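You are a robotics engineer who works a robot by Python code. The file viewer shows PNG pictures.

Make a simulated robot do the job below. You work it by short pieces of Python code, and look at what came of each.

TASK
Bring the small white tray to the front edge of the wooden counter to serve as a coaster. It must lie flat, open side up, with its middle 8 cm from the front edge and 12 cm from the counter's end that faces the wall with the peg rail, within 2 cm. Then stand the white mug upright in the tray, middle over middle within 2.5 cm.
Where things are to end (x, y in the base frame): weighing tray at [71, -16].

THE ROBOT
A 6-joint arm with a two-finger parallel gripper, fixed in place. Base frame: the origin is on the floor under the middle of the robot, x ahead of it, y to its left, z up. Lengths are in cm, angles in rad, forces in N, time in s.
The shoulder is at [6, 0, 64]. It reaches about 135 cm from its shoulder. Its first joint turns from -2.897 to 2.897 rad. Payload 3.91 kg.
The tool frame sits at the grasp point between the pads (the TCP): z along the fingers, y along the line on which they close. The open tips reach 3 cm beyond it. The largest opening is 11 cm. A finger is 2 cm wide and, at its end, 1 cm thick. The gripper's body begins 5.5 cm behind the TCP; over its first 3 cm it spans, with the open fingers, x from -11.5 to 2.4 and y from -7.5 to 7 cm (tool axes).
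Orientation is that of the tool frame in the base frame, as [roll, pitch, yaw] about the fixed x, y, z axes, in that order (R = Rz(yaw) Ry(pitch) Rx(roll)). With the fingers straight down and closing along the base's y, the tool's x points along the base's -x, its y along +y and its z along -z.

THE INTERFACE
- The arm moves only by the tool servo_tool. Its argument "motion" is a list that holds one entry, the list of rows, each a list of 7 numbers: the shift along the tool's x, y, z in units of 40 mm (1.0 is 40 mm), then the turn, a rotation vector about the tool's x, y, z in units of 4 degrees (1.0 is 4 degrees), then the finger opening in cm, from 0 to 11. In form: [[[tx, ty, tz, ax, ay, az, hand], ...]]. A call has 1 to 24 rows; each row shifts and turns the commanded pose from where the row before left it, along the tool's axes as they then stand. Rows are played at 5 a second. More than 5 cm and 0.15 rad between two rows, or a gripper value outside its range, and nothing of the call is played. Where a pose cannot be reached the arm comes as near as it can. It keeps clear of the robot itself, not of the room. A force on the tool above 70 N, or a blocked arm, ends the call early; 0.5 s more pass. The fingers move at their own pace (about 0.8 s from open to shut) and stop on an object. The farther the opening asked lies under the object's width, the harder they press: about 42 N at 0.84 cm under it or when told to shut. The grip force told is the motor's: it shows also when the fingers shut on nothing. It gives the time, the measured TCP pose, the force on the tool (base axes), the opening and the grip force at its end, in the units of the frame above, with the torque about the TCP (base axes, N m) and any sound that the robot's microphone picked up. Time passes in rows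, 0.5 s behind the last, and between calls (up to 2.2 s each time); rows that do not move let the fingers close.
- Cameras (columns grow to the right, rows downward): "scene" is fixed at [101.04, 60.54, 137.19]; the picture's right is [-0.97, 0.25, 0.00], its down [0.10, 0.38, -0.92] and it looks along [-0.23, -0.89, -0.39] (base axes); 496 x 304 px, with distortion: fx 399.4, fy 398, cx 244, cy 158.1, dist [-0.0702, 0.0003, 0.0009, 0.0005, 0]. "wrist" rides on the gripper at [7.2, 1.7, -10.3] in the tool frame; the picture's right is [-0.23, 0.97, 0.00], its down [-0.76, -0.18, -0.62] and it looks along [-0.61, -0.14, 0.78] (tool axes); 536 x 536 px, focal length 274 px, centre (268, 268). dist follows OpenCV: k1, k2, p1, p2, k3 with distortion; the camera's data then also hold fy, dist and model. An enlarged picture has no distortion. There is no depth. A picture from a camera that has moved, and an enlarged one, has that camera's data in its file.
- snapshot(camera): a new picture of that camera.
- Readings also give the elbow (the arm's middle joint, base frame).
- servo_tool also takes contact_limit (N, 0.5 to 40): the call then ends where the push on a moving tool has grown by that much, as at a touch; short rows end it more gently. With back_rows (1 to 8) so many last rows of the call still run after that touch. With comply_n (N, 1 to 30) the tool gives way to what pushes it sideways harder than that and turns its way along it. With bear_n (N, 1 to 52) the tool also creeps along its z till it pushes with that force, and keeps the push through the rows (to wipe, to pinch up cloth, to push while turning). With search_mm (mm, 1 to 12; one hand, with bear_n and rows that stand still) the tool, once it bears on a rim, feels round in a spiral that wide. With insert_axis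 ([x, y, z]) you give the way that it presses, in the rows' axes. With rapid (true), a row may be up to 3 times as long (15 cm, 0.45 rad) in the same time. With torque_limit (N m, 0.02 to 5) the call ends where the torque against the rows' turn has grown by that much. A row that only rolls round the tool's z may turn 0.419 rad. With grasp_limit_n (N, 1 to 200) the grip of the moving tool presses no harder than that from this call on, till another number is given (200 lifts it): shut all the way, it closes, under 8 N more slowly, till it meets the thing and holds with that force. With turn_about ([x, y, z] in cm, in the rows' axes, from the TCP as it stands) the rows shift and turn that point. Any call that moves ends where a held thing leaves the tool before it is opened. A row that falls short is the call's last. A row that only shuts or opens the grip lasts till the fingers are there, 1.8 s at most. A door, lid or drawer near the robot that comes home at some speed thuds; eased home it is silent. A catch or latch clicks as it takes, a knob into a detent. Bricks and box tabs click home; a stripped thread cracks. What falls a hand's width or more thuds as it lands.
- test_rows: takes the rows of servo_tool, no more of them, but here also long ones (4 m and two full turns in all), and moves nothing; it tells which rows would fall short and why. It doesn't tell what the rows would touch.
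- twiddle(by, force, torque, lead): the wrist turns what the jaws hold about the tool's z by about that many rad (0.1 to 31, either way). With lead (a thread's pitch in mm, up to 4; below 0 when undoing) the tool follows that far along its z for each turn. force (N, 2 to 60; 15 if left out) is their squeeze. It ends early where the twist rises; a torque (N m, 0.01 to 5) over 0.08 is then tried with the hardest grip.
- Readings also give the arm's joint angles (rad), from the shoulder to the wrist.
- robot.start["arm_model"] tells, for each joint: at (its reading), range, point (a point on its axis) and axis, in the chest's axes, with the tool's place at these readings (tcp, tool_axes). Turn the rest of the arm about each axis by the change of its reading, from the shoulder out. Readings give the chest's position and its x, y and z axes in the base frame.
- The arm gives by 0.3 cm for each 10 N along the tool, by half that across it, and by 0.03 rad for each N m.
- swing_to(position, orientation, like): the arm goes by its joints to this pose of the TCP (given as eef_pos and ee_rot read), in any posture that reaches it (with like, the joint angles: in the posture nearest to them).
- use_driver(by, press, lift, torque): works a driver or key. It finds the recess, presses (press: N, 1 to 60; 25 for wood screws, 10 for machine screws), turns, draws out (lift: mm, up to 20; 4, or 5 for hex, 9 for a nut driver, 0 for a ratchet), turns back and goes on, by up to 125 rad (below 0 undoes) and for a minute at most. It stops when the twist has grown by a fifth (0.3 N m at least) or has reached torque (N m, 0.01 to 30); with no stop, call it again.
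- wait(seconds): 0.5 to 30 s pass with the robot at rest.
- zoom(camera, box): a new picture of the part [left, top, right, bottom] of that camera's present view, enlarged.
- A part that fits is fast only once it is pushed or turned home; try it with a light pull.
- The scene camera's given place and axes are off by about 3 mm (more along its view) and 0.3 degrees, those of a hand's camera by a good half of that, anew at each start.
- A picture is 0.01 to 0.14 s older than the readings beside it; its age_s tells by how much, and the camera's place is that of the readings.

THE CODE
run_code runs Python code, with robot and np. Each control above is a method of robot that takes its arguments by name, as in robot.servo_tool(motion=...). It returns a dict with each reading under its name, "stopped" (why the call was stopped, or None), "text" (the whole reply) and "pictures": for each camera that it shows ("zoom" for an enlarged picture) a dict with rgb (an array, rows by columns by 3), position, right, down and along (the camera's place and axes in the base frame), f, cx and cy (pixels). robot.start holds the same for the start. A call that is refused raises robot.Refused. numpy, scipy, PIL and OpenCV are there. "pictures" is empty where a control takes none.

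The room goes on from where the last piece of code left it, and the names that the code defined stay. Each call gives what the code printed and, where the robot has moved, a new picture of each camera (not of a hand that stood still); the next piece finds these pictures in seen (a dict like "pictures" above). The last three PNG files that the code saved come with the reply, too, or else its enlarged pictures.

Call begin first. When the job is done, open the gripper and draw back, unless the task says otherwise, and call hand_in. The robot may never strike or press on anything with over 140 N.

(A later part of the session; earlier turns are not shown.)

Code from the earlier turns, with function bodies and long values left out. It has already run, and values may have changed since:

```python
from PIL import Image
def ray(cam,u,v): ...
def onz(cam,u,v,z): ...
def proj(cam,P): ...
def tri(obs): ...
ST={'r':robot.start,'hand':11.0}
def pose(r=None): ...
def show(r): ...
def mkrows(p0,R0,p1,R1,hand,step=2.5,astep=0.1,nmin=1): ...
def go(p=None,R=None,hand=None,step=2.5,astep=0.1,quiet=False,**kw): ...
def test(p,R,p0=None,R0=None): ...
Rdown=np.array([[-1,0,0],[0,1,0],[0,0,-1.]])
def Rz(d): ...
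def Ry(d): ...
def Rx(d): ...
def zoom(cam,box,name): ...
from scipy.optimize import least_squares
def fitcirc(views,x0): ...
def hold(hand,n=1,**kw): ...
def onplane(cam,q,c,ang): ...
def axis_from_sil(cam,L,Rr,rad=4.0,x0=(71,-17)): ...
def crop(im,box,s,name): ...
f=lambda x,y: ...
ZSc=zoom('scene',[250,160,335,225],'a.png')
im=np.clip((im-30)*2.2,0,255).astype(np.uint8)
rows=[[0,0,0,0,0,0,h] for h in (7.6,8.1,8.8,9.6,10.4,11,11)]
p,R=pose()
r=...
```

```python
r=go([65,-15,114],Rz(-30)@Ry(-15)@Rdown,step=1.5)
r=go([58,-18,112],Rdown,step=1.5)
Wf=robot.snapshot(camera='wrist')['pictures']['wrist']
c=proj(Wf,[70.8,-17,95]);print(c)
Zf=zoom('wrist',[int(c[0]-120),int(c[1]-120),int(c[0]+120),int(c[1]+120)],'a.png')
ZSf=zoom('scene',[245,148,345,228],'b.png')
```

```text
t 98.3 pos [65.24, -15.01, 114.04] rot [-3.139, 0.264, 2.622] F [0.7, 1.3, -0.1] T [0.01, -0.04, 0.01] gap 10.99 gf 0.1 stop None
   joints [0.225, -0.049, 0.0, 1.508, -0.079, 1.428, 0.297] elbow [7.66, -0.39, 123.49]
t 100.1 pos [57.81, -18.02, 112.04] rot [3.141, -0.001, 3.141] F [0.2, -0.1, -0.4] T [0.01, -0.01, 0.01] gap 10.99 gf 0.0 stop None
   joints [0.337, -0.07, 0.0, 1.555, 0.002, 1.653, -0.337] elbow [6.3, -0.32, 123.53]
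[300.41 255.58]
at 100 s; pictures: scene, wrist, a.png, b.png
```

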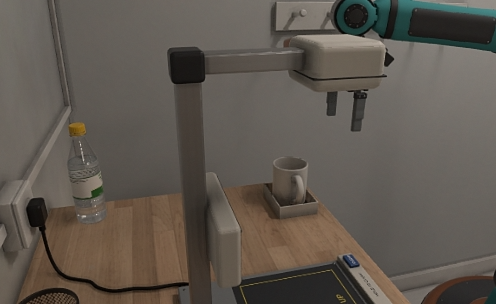

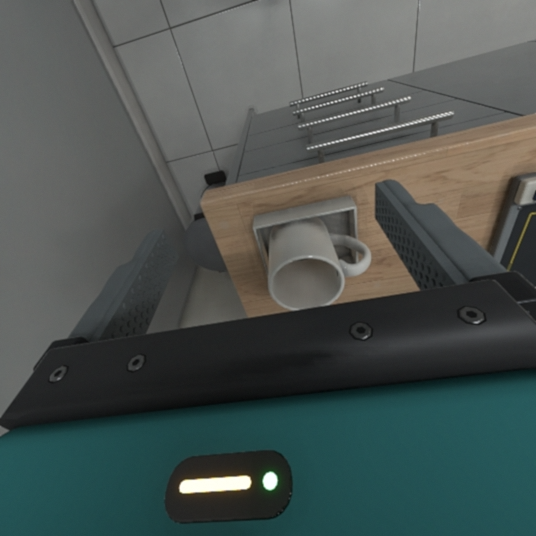

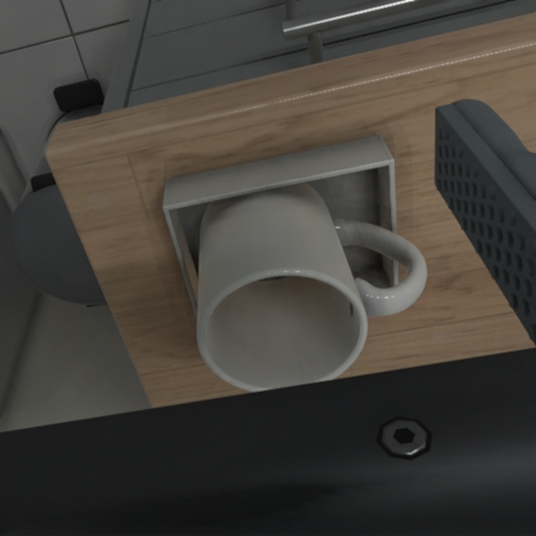

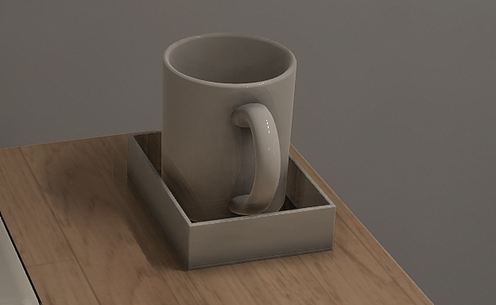

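```python
T=[onz(Zf,*q,94.05) for q in [(163,207),(394,159),(399,284)]];print('tray',T,(T[0]+T[2])/2)
print('corner',onz(Zf,45,151,91.05),'front',onz(Zf,535,41,91.05),'end',onz(Zf,152,407,91.05))
rimf=[(197,335),(208,300),(240,277),(290,269),(335,278),(360,298),(368,325),(355,360),(325,383),(245,390),(212,370)]
rimsf=[(163,57),(178,41),(220,33),(265,39),(291,51),(296,63),(280,81),(240,88),(195,81),(170,68)]
print('rim',fitcirc([(Zf,rimf),(ZSf,rimsf)],[71,-17,101,4]))
for cam,pts in [(Zf,rimf),(ZSf,rimsf)]:
    P=np.array([onz(cam,*q,100.8) for q in pts]);s=least_squares(lambda x:np.hypot(P[:,0]-x[0],P[:,1]-x[1])-x[2],[71,-17,4]);print(s.x,np.abs(s.fun).max())
Ts=[onz(ZSf,*q,94.05) for q in [(189,226),(335,206),(129,134)]];print('scene tray',Ts,(Ts[1]+Ts[2])/2)
```

```text
tray [array([ 66.2 , -21.84,  94.05]), array([66.18, -9.86, 94.05]), array([74.27, -9.83, 94.05])] [ 70.24 -15.83  94.05]
corner [ 62.98 -27.81  91.05] front [63.02 -2.24 91.05] end [ 84.53 -27.79  91.05]
rim (array([ 70.26, -16.84, 101.  ,   3.99]), np.float64(0.1865914741185697))
[ 70.52 -16.9    4.03] 0.10961973548509896
[ 70.02 -17.2    4.01] 0.11707727289261971
scene tray [array([ 74.89, -10.  ,  94.05]), array([ 65.91, -10.07,  94.05]), array([ 74.75, -22.03,  94.05])] [ 70.33 -16.05  94.05]
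at 100 s; pictures: none, as the robot has not moved
```

Request:
hand_in()

```text
Handed in.
```

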